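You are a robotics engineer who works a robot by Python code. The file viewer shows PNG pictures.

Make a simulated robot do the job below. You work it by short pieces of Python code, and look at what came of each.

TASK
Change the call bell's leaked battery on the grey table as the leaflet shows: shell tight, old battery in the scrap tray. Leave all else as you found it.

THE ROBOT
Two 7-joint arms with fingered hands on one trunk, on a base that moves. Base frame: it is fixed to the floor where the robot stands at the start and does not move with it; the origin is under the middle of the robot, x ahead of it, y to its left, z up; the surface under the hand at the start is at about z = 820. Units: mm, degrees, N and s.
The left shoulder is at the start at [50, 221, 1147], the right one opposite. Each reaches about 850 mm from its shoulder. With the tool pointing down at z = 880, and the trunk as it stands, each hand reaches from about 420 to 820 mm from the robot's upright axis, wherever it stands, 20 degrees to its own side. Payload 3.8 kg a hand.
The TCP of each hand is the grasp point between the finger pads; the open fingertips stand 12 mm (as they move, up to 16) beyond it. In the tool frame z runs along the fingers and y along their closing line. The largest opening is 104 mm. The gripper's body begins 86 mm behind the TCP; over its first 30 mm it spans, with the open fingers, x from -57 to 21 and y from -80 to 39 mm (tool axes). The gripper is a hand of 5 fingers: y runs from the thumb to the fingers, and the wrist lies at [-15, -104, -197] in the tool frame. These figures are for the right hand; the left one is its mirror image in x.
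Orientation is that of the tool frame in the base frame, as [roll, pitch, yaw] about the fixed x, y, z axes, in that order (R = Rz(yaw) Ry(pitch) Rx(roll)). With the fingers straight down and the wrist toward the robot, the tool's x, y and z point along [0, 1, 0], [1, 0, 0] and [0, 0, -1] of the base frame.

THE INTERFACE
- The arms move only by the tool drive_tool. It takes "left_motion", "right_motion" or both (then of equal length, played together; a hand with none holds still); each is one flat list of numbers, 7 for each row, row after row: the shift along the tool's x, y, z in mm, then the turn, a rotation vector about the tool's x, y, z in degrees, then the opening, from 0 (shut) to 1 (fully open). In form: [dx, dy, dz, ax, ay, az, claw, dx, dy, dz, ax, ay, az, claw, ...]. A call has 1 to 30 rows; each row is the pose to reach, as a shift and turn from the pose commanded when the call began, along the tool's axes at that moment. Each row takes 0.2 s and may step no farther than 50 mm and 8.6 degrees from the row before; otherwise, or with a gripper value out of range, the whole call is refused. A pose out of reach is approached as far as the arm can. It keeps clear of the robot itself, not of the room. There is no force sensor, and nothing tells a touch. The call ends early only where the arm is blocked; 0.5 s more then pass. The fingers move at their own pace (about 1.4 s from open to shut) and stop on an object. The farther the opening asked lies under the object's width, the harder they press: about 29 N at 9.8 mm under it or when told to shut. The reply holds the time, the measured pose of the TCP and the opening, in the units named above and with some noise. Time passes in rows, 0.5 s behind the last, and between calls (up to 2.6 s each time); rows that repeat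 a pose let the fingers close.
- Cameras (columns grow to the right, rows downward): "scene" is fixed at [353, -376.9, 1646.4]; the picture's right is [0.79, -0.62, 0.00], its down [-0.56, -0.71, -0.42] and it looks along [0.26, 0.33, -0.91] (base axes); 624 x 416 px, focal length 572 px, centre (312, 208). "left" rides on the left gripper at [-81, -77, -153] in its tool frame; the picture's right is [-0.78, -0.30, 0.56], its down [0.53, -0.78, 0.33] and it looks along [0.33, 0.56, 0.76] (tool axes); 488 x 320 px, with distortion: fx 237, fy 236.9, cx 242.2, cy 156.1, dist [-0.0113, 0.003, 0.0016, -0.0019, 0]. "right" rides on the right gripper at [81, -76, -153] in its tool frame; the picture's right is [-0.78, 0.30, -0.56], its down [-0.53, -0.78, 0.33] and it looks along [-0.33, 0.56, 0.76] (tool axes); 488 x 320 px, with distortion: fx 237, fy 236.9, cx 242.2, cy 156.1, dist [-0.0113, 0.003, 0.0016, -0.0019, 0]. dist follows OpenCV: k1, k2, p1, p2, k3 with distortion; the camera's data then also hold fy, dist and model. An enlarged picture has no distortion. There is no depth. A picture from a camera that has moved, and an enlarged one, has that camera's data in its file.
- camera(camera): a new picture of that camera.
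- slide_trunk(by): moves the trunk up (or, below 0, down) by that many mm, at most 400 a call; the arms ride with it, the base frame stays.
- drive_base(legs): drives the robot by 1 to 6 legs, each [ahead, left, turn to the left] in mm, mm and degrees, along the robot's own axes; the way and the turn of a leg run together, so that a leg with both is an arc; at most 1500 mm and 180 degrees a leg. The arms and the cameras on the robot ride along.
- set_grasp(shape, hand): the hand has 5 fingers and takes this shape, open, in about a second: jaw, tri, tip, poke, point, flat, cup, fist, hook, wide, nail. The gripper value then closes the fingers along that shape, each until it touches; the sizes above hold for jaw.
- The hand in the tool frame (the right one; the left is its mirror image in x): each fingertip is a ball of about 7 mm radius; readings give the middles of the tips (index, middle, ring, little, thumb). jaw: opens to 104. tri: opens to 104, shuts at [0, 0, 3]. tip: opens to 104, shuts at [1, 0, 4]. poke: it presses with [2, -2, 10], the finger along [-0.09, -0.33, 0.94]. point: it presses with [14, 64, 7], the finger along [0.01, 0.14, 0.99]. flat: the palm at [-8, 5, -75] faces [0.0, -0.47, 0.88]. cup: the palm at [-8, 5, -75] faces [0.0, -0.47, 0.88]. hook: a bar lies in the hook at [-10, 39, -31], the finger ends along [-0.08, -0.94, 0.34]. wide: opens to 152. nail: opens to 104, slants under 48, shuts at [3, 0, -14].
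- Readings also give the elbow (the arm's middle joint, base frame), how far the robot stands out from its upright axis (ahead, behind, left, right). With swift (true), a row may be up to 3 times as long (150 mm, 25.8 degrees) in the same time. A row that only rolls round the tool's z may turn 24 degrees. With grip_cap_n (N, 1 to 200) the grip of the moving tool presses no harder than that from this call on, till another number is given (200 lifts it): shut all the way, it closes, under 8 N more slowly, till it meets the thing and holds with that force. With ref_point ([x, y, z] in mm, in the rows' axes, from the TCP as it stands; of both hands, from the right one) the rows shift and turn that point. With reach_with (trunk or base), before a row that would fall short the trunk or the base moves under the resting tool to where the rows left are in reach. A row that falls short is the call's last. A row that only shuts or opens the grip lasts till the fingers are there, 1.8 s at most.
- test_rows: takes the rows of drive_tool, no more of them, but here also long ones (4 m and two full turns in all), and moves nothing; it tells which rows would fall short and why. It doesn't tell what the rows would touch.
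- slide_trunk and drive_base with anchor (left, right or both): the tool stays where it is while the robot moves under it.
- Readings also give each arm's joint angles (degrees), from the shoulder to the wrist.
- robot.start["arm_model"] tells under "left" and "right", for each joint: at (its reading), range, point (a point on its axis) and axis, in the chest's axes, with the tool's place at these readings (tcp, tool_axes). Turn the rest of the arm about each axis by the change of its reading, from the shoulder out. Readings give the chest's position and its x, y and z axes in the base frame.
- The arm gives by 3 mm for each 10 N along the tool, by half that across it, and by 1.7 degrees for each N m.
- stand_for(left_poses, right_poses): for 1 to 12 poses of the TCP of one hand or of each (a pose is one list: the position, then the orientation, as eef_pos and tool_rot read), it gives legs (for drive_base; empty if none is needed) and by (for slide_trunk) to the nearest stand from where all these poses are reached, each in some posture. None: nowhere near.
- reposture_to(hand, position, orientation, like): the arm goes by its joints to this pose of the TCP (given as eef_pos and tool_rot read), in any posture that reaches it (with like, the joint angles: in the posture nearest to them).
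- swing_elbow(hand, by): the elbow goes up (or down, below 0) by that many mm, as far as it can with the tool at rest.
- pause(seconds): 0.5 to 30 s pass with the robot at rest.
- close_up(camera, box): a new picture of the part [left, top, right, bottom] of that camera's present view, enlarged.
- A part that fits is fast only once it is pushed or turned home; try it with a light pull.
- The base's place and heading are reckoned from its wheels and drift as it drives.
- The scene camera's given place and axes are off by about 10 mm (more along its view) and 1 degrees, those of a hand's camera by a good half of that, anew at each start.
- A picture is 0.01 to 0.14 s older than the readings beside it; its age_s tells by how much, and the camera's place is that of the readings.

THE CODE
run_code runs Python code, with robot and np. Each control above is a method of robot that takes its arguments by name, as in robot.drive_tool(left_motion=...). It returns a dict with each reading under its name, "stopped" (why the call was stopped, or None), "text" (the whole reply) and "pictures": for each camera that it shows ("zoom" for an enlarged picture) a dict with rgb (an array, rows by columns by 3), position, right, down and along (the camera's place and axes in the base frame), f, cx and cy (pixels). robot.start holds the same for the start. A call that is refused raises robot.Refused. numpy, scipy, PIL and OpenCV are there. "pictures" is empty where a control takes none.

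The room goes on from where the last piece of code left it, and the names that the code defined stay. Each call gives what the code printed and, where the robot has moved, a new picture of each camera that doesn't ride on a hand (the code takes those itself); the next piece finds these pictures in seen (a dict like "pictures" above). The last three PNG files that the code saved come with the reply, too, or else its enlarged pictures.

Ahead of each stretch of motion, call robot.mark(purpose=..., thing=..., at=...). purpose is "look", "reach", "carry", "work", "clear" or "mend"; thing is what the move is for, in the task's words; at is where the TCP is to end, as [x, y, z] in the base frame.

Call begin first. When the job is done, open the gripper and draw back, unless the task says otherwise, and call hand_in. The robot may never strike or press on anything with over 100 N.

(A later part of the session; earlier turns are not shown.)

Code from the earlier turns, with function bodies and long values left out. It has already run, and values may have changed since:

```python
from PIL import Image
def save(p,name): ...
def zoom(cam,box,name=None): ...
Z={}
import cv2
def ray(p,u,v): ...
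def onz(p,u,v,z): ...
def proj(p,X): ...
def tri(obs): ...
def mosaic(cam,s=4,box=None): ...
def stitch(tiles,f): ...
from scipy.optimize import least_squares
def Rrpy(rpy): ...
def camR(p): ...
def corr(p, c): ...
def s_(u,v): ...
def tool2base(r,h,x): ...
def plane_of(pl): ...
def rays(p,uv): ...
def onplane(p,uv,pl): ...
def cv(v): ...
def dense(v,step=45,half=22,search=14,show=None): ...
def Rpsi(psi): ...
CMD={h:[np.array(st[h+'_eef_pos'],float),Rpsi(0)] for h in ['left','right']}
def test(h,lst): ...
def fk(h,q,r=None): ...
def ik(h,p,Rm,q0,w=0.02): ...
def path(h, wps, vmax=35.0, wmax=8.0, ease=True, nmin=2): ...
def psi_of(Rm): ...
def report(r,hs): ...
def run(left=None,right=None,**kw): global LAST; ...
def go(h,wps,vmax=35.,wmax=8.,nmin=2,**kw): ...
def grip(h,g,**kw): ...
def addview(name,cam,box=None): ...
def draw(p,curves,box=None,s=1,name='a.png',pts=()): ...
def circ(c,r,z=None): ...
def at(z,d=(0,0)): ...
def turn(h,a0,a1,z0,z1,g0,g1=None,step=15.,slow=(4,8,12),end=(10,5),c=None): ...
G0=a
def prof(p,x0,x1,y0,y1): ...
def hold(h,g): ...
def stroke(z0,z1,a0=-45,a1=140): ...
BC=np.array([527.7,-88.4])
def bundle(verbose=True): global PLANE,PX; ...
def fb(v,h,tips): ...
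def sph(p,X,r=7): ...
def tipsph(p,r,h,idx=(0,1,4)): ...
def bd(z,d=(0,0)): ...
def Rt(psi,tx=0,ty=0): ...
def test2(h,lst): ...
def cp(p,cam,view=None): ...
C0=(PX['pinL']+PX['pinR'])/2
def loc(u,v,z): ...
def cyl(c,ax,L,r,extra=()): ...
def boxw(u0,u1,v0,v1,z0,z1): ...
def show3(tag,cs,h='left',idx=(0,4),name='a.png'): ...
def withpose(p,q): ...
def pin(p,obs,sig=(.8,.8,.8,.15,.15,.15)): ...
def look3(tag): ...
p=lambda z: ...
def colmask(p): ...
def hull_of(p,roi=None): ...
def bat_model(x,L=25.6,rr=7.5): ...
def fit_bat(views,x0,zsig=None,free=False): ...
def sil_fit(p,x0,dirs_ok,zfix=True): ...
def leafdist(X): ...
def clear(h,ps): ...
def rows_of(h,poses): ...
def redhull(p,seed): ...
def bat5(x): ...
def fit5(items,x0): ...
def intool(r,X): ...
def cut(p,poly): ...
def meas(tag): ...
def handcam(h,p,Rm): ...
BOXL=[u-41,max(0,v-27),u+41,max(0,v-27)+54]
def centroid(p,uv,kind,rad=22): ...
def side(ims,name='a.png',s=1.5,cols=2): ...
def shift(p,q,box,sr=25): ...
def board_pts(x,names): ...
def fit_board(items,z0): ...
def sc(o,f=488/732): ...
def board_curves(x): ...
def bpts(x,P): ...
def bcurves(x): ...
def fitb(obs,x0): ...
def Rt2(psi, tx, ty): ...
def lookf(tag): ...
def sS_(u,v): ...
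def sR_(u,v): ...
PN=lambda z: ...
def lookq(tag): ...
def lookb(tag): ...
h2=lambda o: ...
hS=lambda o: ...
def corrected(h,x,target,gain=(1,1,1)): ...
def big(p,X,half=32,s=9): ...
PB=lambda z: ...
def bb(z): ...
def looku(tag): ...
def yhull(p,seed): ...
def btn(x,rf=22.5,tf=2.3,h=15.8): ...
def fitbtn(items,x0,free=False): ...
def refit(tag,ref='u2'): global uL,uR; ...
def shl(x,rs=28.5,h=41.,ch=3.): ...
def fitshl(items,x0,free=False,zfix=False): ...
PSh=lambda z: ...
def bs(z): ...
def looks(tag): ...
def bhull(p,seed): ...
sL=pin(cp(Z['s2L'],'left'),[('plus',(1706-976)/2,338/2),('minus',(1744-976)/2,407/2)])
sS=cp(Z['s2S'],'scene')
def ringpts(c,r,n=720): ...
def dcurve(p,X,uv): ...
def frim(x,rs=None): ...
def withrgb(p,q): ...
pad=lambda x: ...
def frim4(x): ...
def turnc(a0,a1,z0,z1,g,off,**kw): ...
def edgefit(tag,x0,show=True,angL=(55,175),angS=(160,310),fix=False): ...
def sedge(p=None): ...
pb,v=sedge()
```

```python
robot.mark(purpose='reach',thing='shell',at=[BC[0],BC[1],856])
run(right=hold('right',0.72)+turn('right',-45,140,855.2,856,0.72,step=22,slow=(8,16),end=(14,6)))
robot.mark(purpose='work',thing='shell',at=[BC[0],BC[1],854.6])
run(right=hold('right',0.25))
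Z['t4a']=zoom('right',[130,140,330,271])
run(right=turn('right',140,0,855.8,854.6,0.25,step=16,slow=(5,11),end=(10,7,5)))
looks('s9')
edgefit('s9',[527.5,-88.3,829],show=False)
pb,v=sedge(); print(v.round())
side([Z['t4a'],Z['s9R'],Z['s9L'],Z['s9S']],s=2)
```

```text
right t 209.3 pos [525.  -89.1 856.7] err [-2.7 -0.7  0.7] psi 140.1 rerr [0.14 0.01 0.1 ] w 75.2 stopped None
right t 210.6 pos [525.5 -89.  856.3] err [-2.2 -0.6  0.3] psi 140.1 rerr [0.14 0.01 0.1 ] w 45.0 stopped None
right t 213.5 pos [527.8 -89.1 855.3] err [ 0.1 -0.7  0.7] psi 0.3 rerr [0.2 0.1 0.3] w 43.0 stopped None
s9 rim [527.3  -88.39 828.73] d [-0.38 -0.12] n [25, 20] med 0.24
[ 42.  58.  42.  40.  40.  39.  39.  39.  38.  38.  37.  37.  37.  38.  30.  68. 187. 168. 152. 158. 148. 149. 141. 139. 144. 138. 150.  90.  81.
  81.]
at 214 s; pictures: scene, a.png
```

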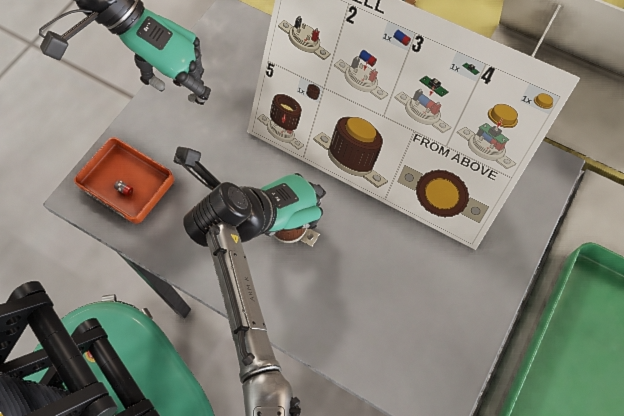

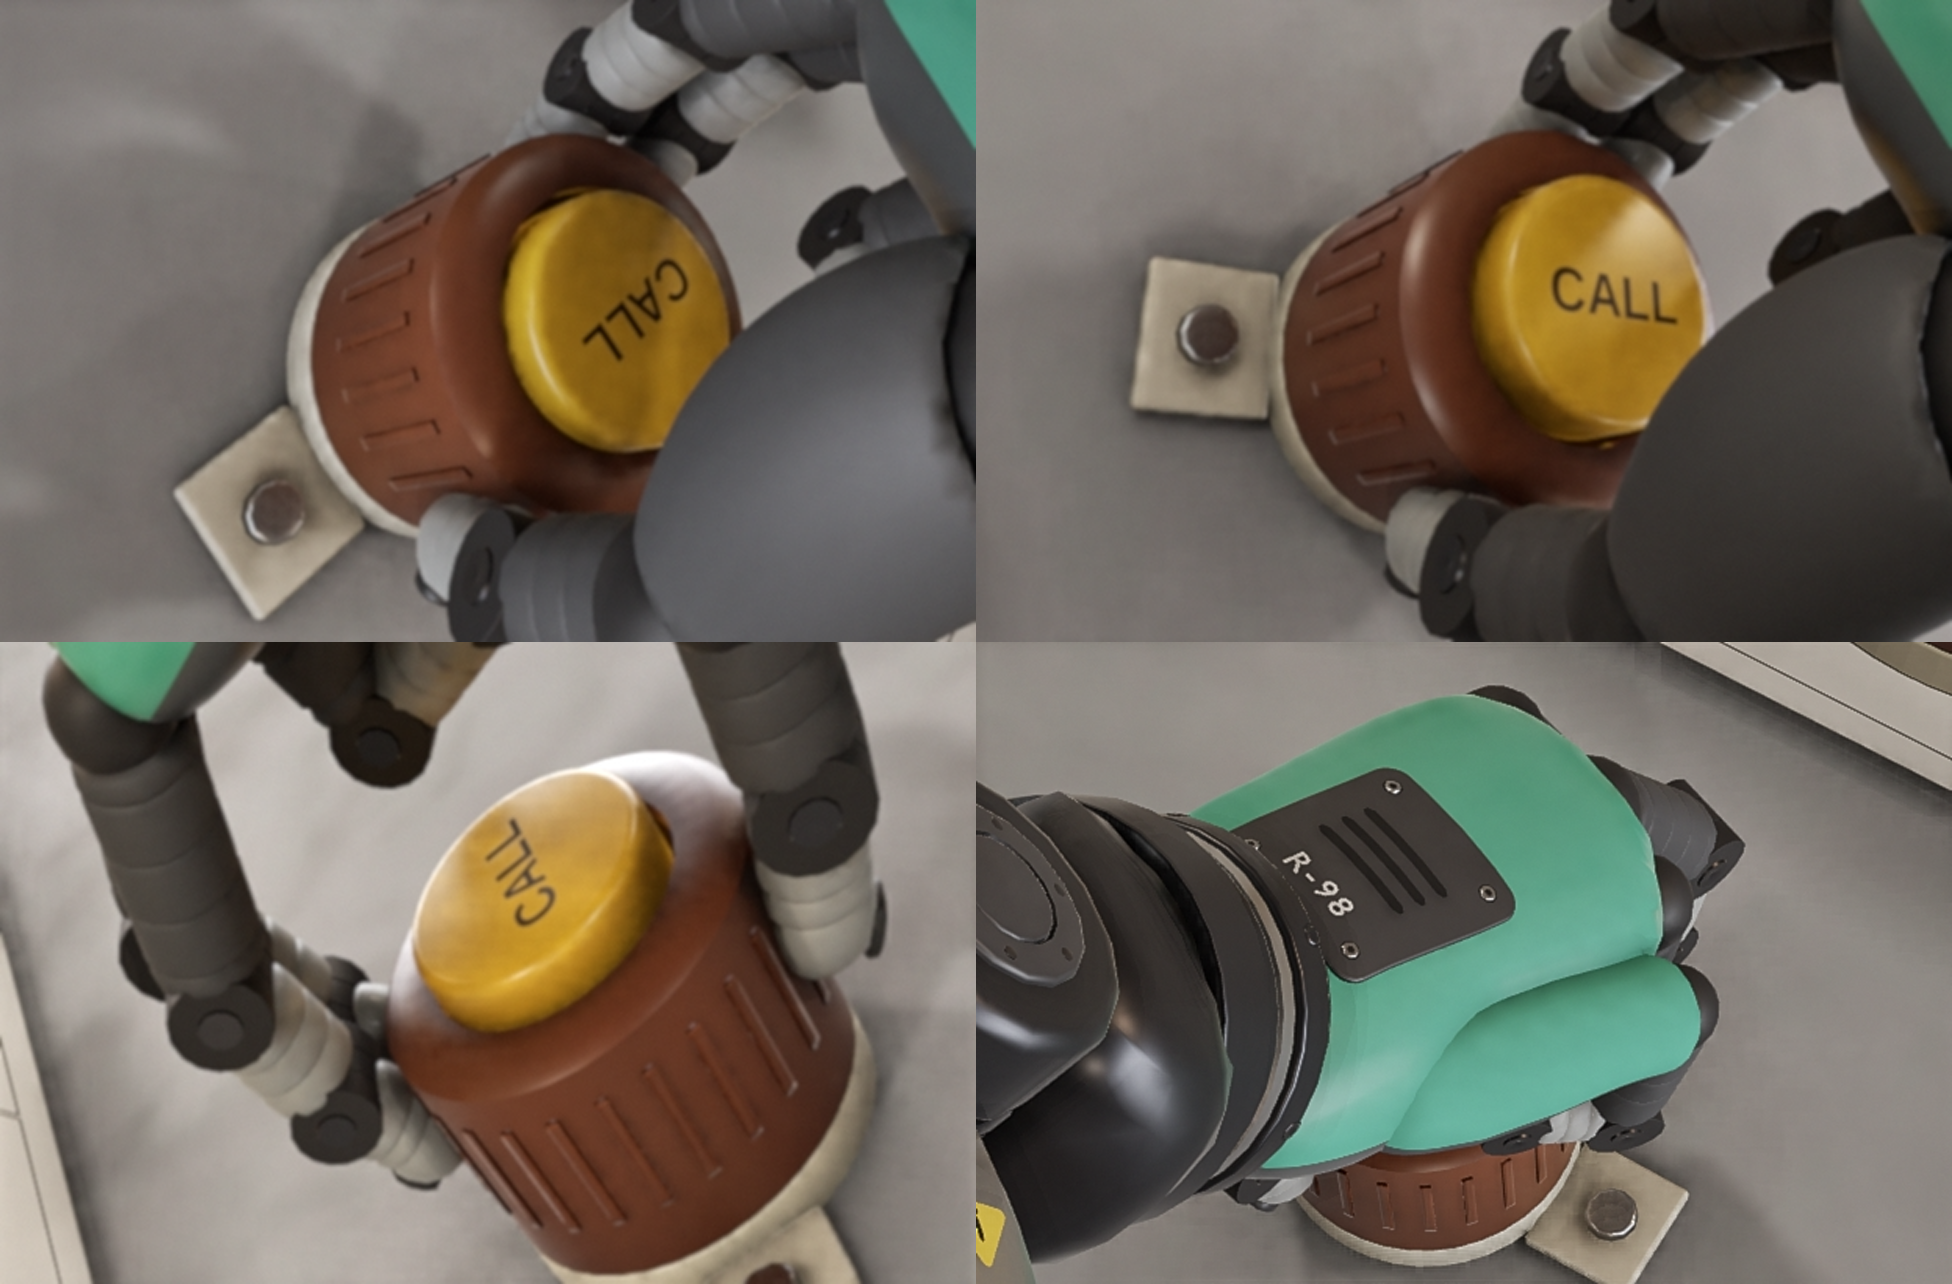

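```python
def ribs(p,cam,a0,a1,z0=828.7):
    q_=withrgb(cam,p); g=np.array(p['rgb']).astype(np.float32).sum(2)
    a=np.radians(np.arange(a0,a1,.25)); out=0
    for dz in np.arange(12,22,1.):
        X=np.array([527.4,-88.4,z0+dz])+29.1*np.c_[np.cos(a),np.sin(a),0*a]; w=proj(q_,X)-.5
        out=out+cv2.remap(g,w[:,0].astype(np.float32)[None],w[:,1].astype(np.float32)[None],cv2.INTER_LINEAR)[0]
    from scipy.ndimage import gaussian_filter1d as gf
    out=out/gf(out,24)-1; e=gf(np.abs(np.gradient(gf(out,1.5))),6)
    c=((e-e.mean())*np.hanning(len(e))*np.exp(1j*a*24)).sum()
    return (np.degrees(np.angle(c))/24)%15, abs(c)/len(e)*1e3
for t in ['s5','s6','s7','s8','s9']: print(t,np.round(ribs(Z[t+'L'],sL,55,115,{'s5':833.9,'s6':832.2,'s7':830.7,'s8':829.6,'s9':828.7}[t]),2))
robot.mark(purpose='work',thing='shell',at=[BC[0],BC[1],854.4])
run(right=[(at(854.5),Rpsi(a),0.25) for a in (-3,-7,-11,-15,-18,-20)])
looks('s10'); print(np.round(ribs(Z['s10L'],sL,55,115,828.6),2))
pb,v=sedge(); print(v.round())
side([Z['s9R'],Z['s10R'],Z['s9L'],Z['s10L']],s=2)
```

```text
s5 [13.41  3.08]
s6 [9.37 2.74]
s7 [6.02 2.69]
s8 [2.82 3.14]
s9 [11.08  3.  ]
right t 215.2 pos [528.  -87.3 855.3] err [0.3 1.1 0.8] psi -19.5 rerr [ 0.21 -0.29  0.5 ] w 42.9 stopped None
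[9.78 2.99]
[ 43.  65.  52.  40.  40.  40.  40.  40.  40.  40.  38.  38.  37.  40.  31.  63. 176. 170. 155. 160. 151. 152. 145. 143. 147. 141. 154.  92.  81.
  81.]
at 215 s; pictures: scene, a.png
```

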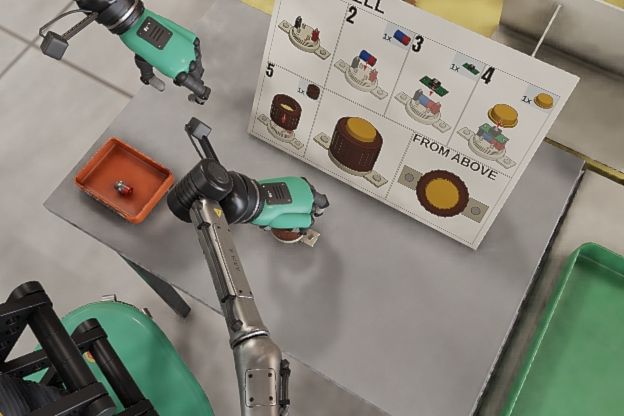

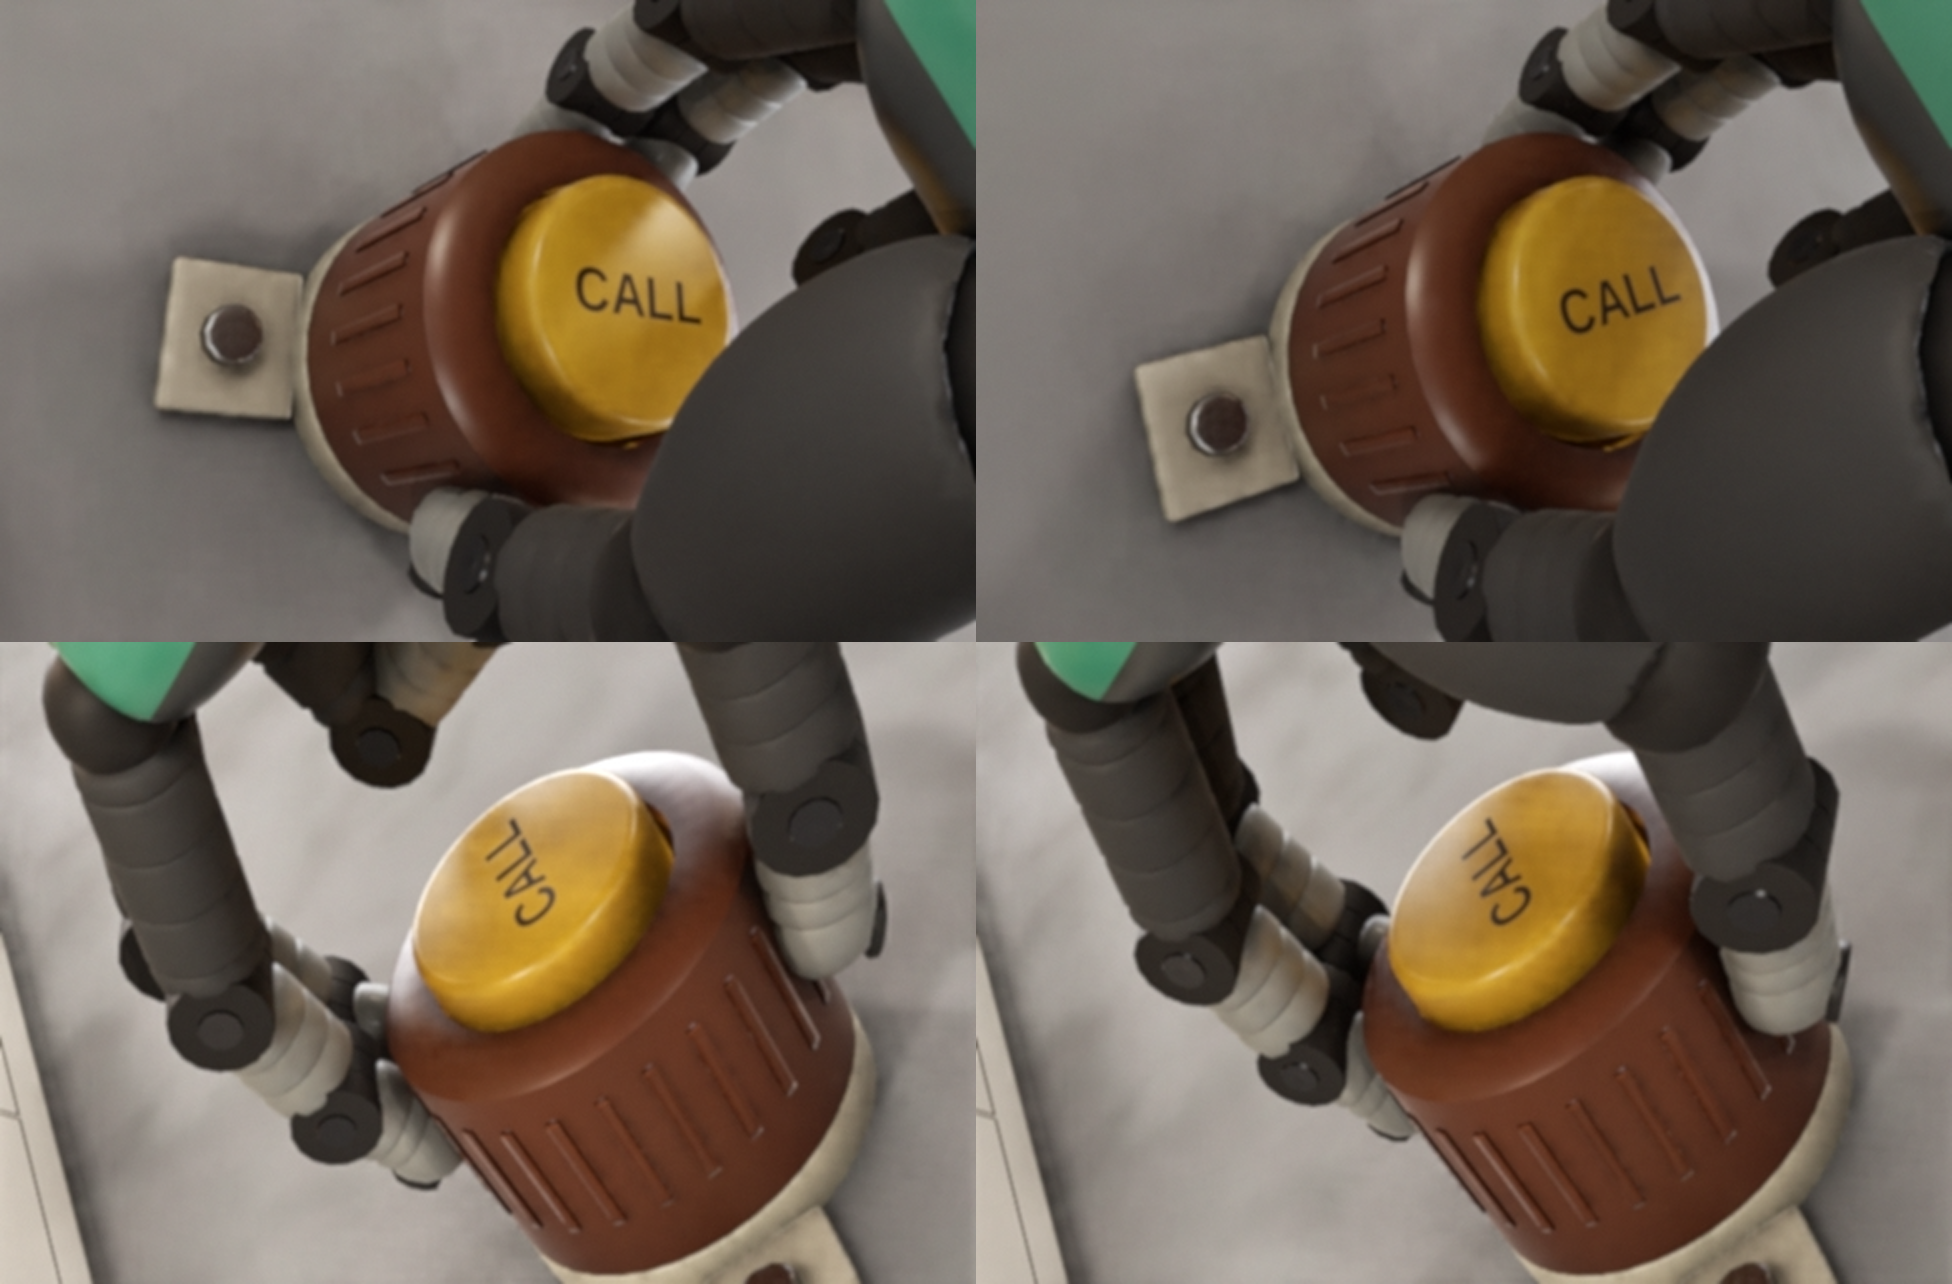

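```python
run(right=[(at(854.4),Rpsi(a),0.25) for a in (-22.5,-25.5,-28,-30)])
looks('s11'); print(np.round(ribs(Z['s11L'],sL,55,115,828.6),2))
pb,v=sedge(); print(v.round())
side([Z['s10R'],Z['s11R'],Z['s10L'],Z['s11L']],s=2)
```

```text
right t 216.2 pos [528.1 -87.6 855.2] err [0.4 0.8 0.8] psi -29.0 rerr [ 0.11 -0.41  1.  ] w 42.9 stopped None
[1.38 3.01]
[ 41.  41.  41.  41.  40.  40.  40.  40.  40.  39.  39.  37.  36.  38.  30.  60. 170. 169. 154. 159. 149. 151. 143. 142. 145. 140. 153.  89.  77.
  77.]
at 216 s; pictures: scene, a.png
```

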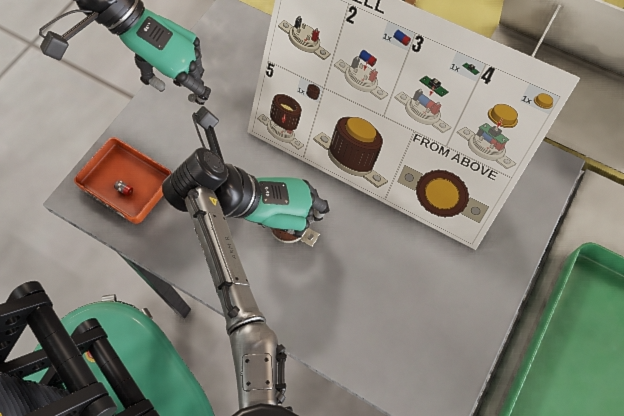

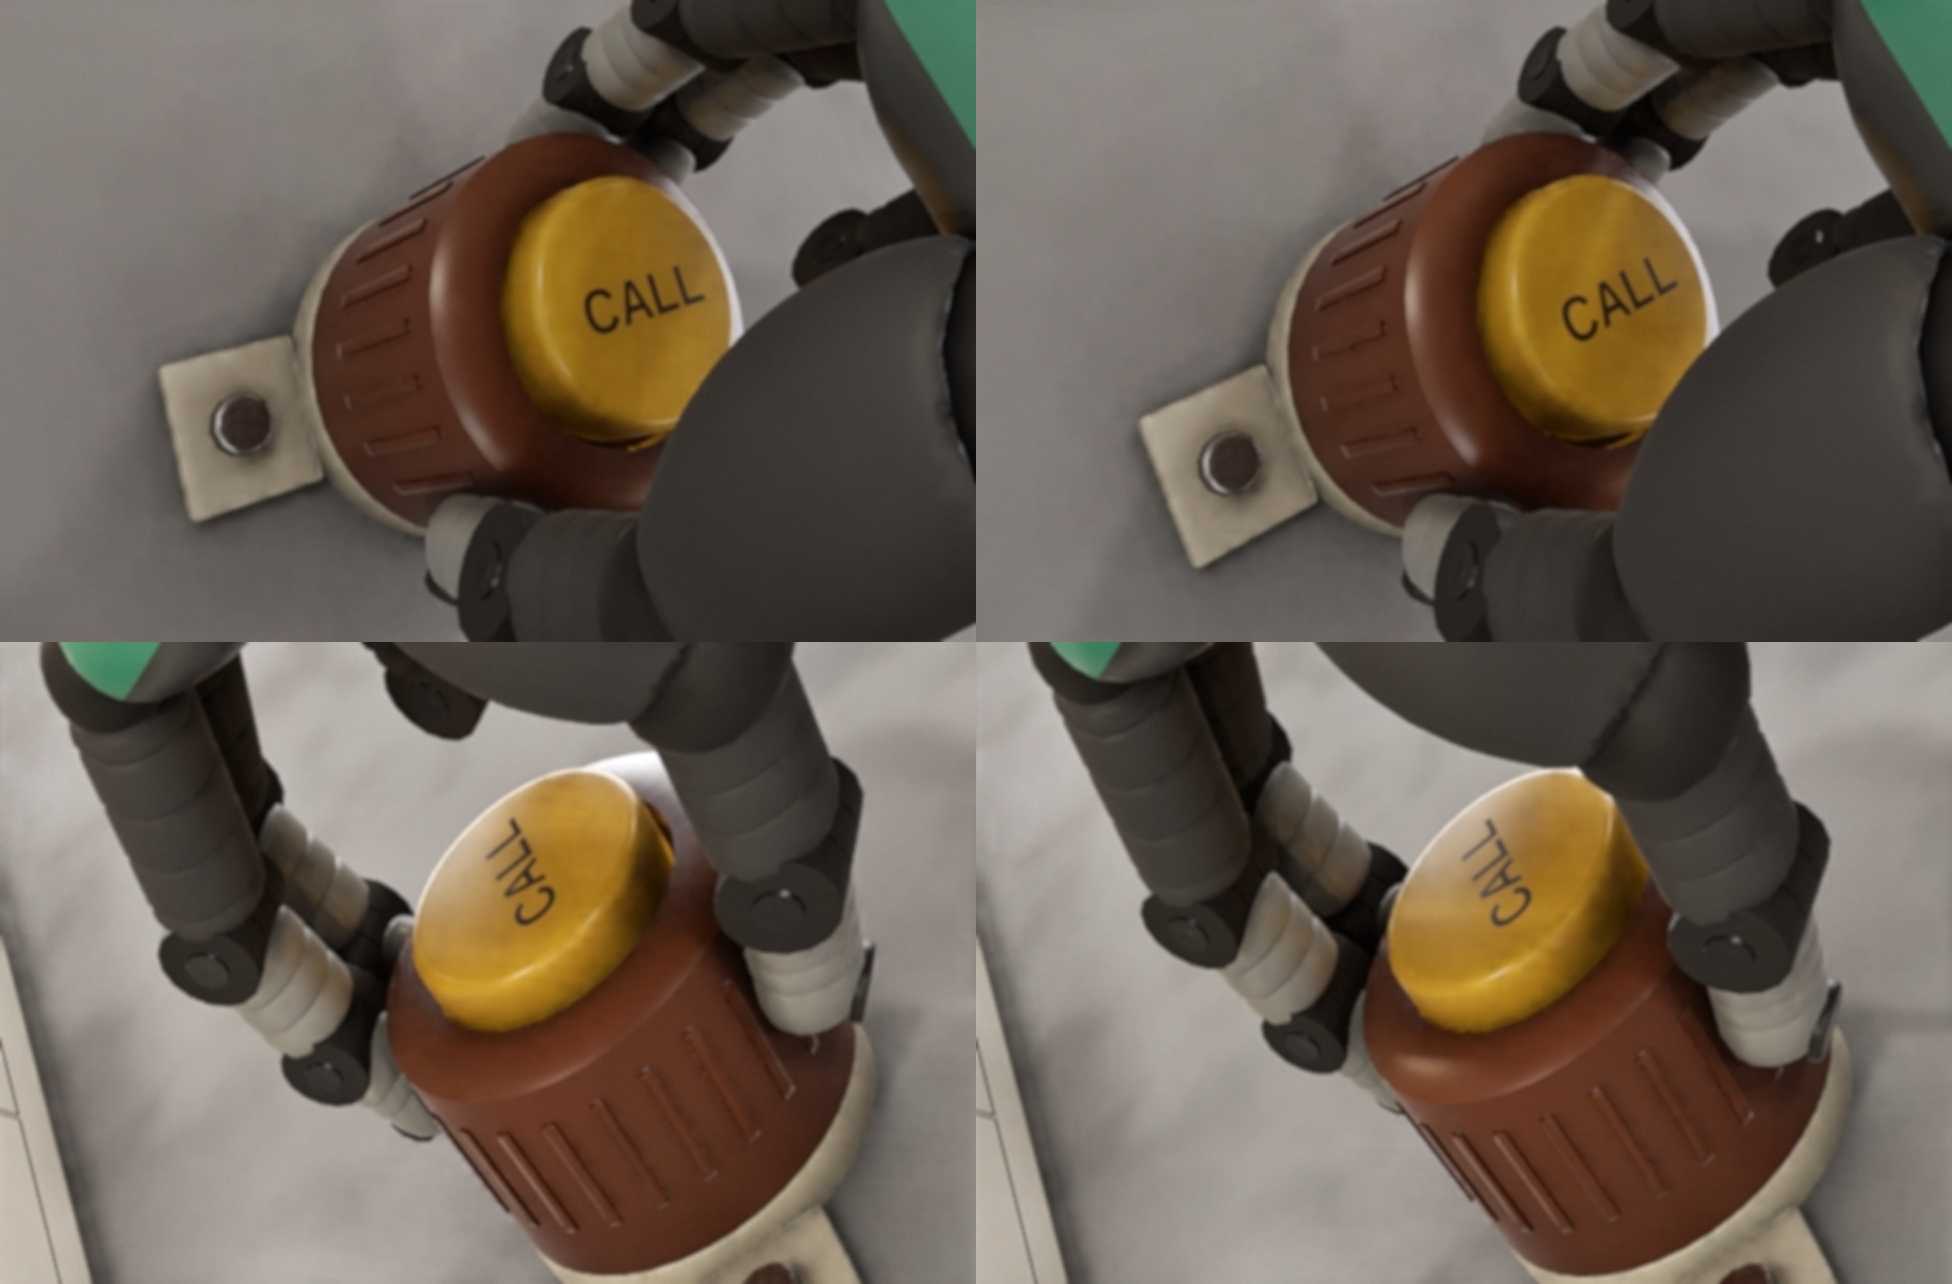

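```python
run(right=[(at(854.4),Rpsi(a),0.25) for a in (-32.5,-35.5,-38,-40)])
looks('s12'); print(np.round(ribs(Z['s12L'],sL,55,115,828.5),2))
pb,v=sedge(); print(v.round())
side([G0,Z['s12R'],Z['b2'],pb],s=2)
```

```text
right t 217.4 pos [529.1 -86.5 855.2] err [1.4 1.9 0.8] psi -38.0 rerr [ 0.19 -0.41  2.  ] w 41.6 stopped None
[14.27  2.99]
[ 41.  41.  40.  41.  41.  40.  40.  40.  39.  39.  38.  37.  38.  39.  31.  62. 173. 169. 154. 158. 149. 150. 142. 140. 145. 140. 153.  88.  77.
  78.]
at 217 s; pictures: scene, a.png
```

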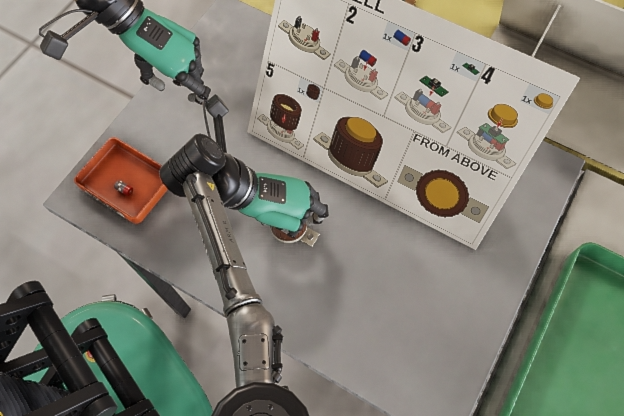

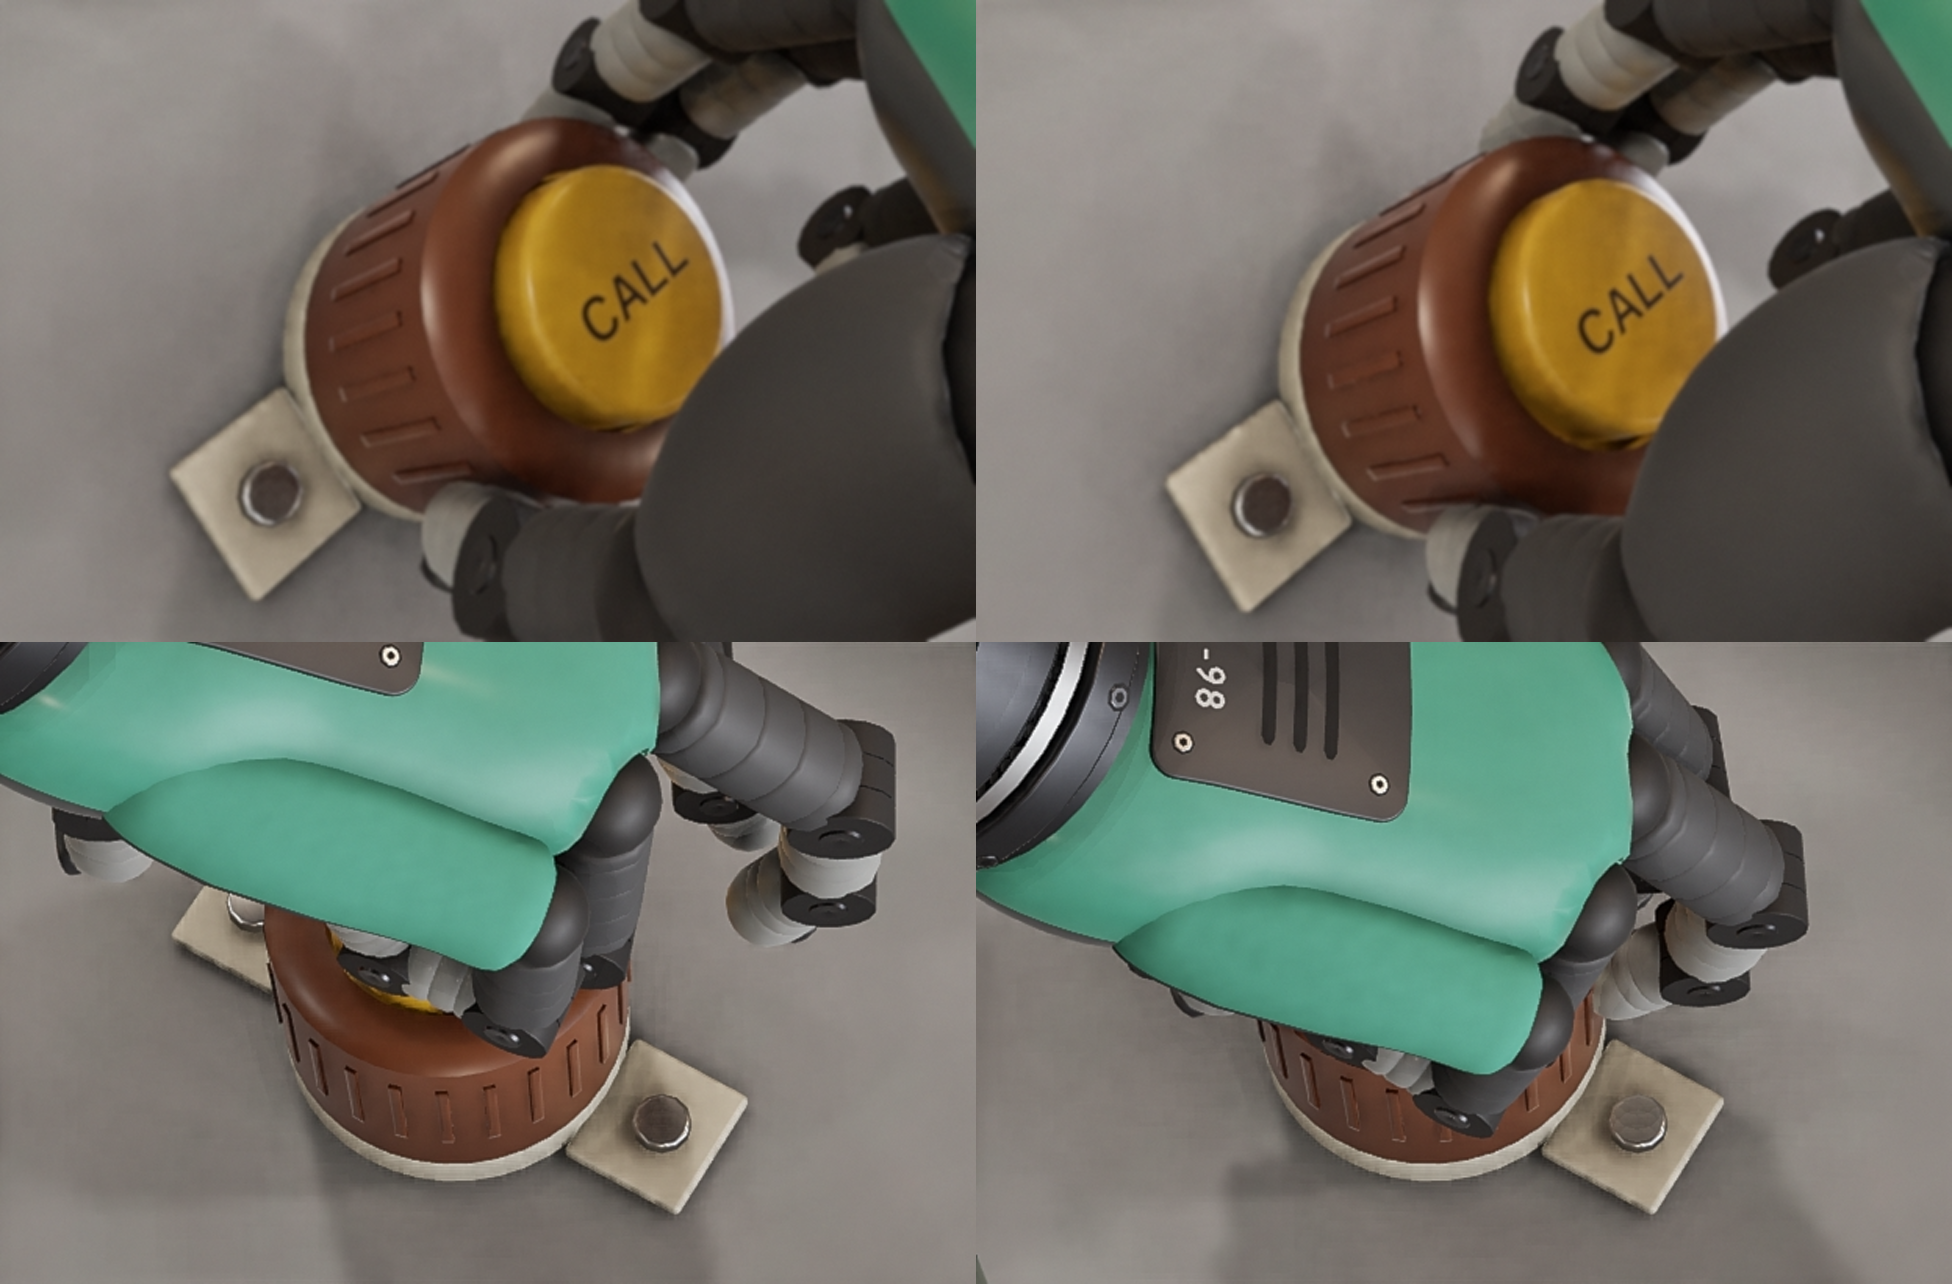

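```python
robot.mark(purpose='clear',thing='shell',at=[470,-180,965])
run(right=hold('right',0.78))
Z['f0L']=zoom('left',[BOXL[0]-22,0,BOXL[0]+78,66]); print('ribs after release',np.round(ribs(Z['f0L'],sL,55,115,828.5),2))
pr=path('right',[(at(905),-38,0.85),(np.array([510.,-118,945]),-22,0.95),(np.array([470.,-180,965]),5,1.0)],35.,8.,nmin=2)
n=len(pr); p0=CMD['left'][0].copy(); p1=np.array([480.,175,965])
u=(1-np.cos(np.linspace(0,np.pi,n+1)[1:]))/2
pl=[(p0+(p1-p0)*x,Rpsi(-62+30*x),0.4+0.6*x) for x in u]
print(n)
run(left=pl,right=pr)
Z['f1']=zoom('scene',[240,185,344,254]); Z['f2']=zoom('scene',[66,130,186,230]); Z['f3']=zoom('scene',[230,0,600,260])
print(prof(Z['f1'],286,294,322,352)[:,2].round())
side([Z['f1'],Z['f2'],Z['f3'],Z['f0L']],s=2)
```

```text
right t 219.3 pos [526.9 -89.4 854.7] err [-0.8 -1.   0.3] psi -39.7 rerr [0.14 0.01 0.3 ] w 82.3 stopped None
ribs after release [12.53  2.61]
8
left t 221.4 pos [478.6 176.8 965.2] err [-1.4  1.8  0.2] psi -32.0 rerr [0.14 0.03 0.  ] w 90.6 stopped None
right t 221.4 pos [ 470.9 -180.3  966. ] err [ 0.9 -0.3  1. ] psi 5.3 rerr [0.1  0.01 0.3 ] w 99.2 stopped None
[54. 54. 55. 54. 50. 46. 44. 41. 38. 35. 31. 29. 28. 29. 28. 29. 32. 36. 39. 42. 46. 49. 51. 52. 52. 53. 53. 54. 54. 55.]
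at 222 s; pictures: scene, a.png
```

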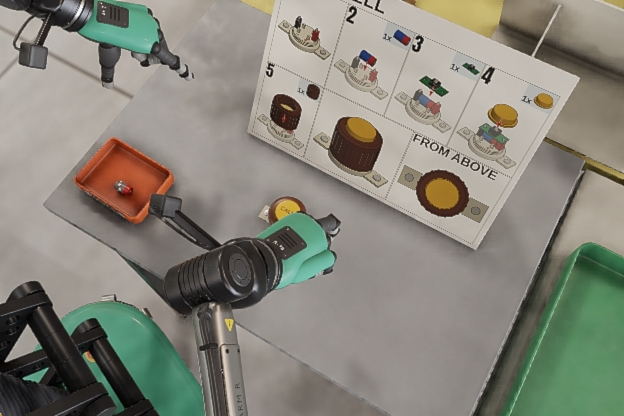

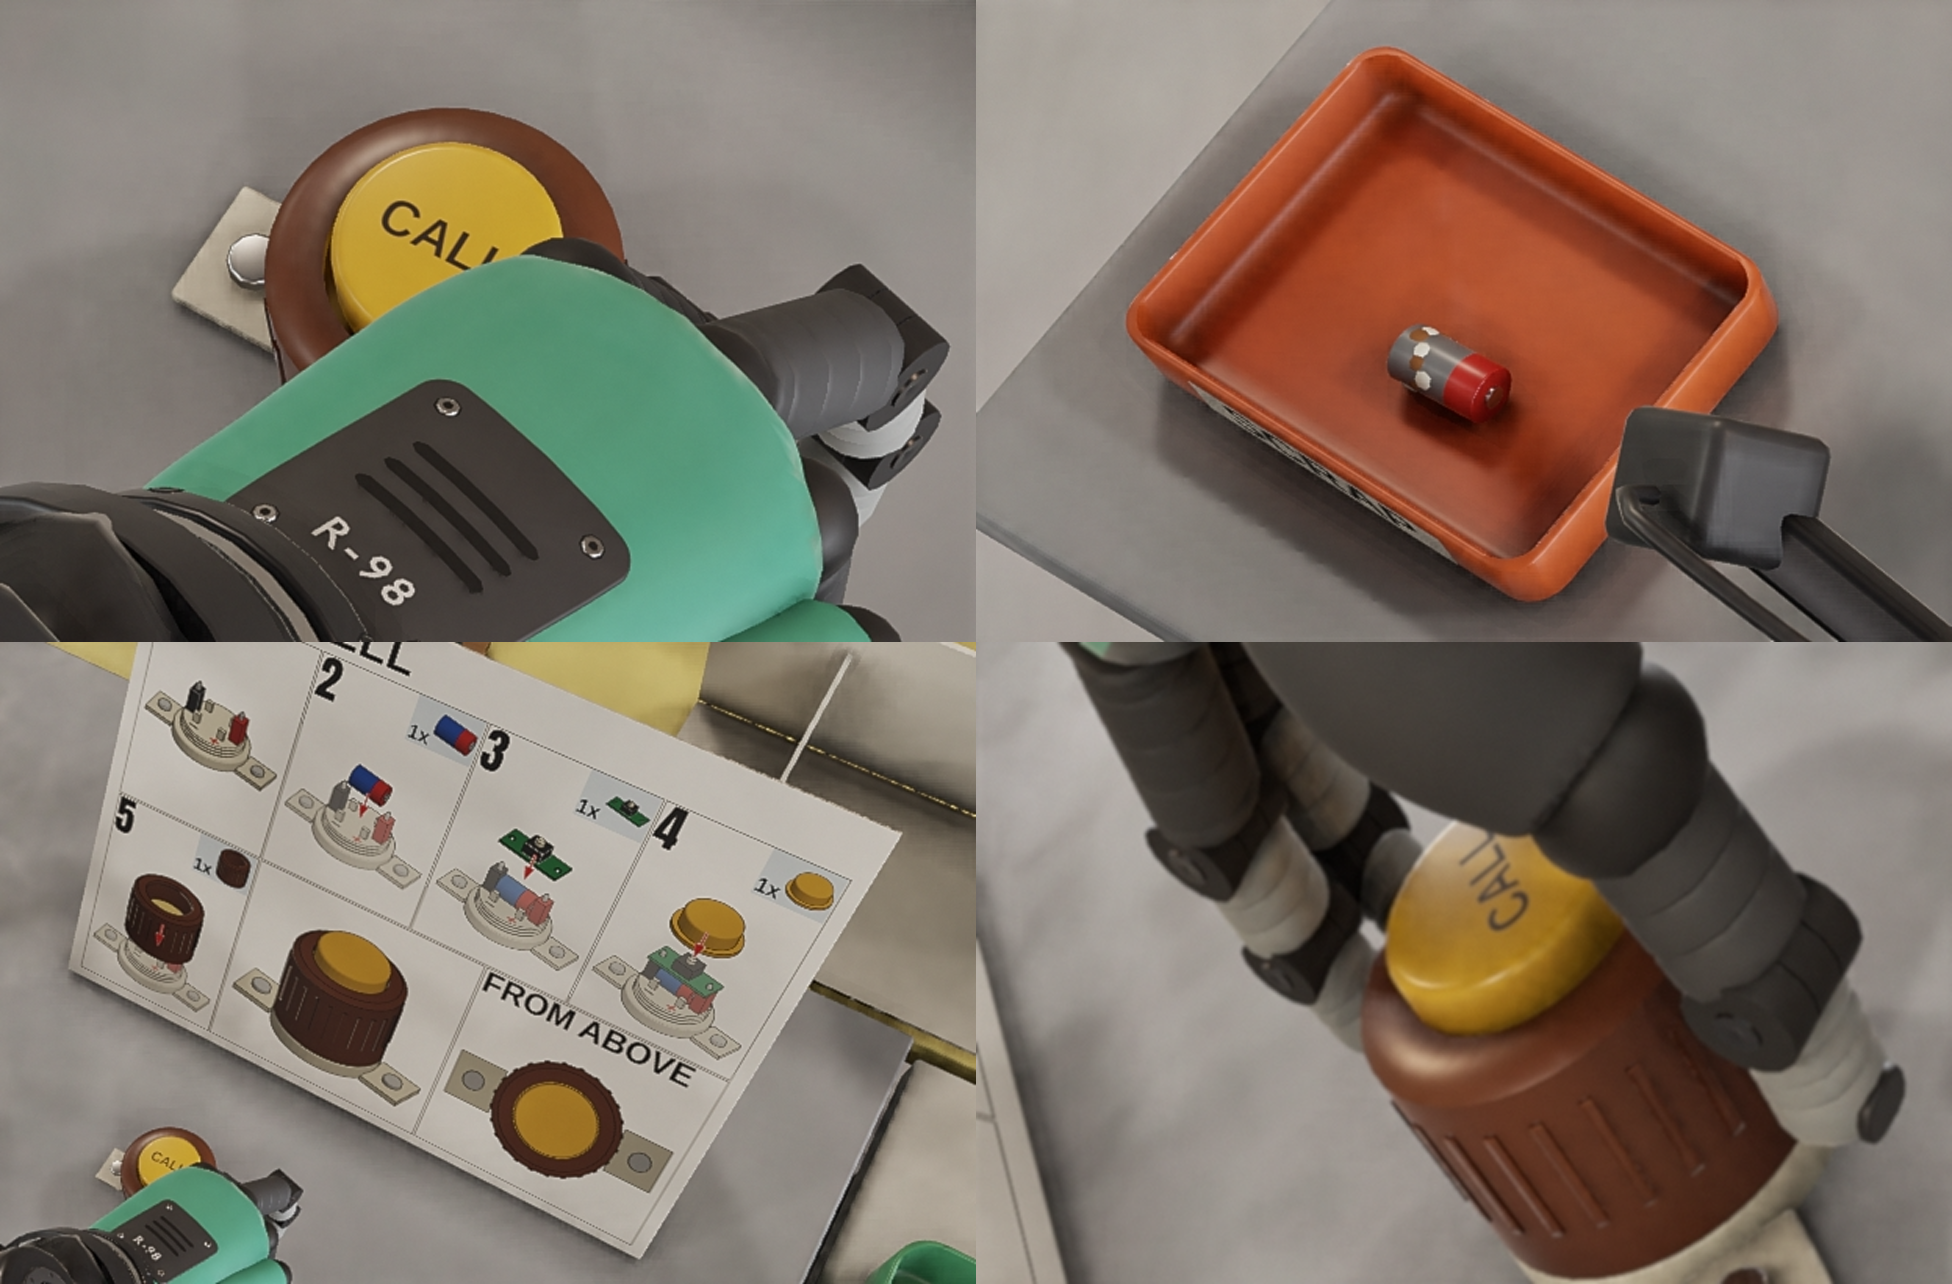

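```python
r=robot.camera(camera='right')['pictures']['right']; l=robot.camera(camera='left')['pictures']['left']
def boxat(p,X,w):
    u,v=proj(p,np.array(X))[0]; h=w*320/488
    x0=int(np.clip(u-w/2,0,488-w)); y0=int(np.clip(v-h/2,0,320-h)); return [x0,y0,x0+w,y0+int(h)]
zr=zoom('right',boxat(r,[527.5,-88.4,845],130)); zl=zoom('left',boxat(l,[527.5,-88.4,845],100))
s0=robot.start['pictures']['scene']; s1=robot.camera(camera='scene')['pictures']['scene']
side([zr,zl,s0,s1],s=2)
for nm,b in [('leaflet',[400,140,500,230]),('tray',[76,150,112,200])]: print(nm,shift(s0,s1,b))
```

```text
leaflet (array([0.  , 0.01], dtype=float32), 0.99)
tray (array([0.02, 0.01], dtype=float32), 0.97)
at 222 s; pictures: a.png
```

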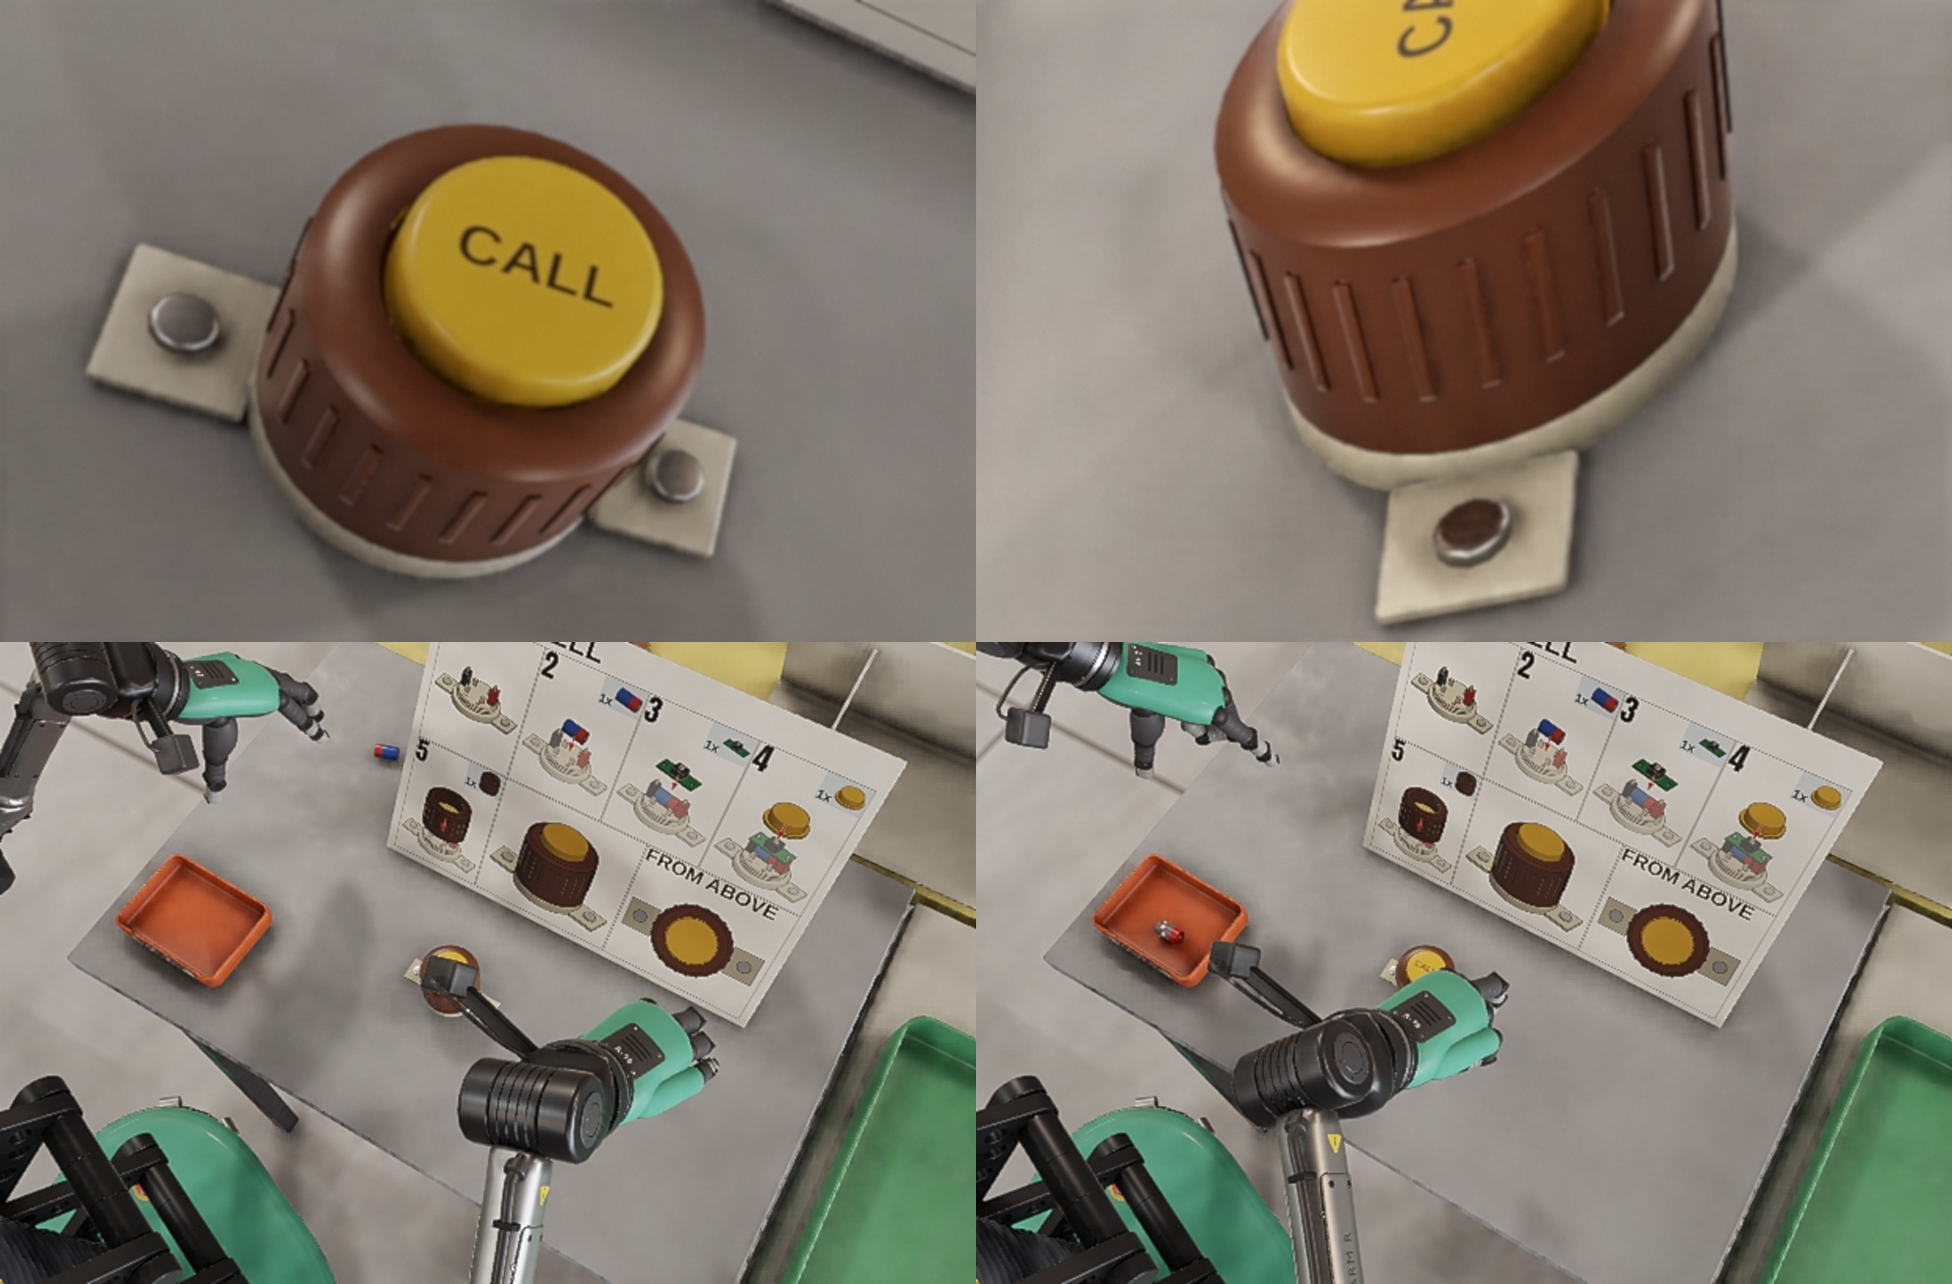

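Request:
hand_in()

```text
Handed in.
```

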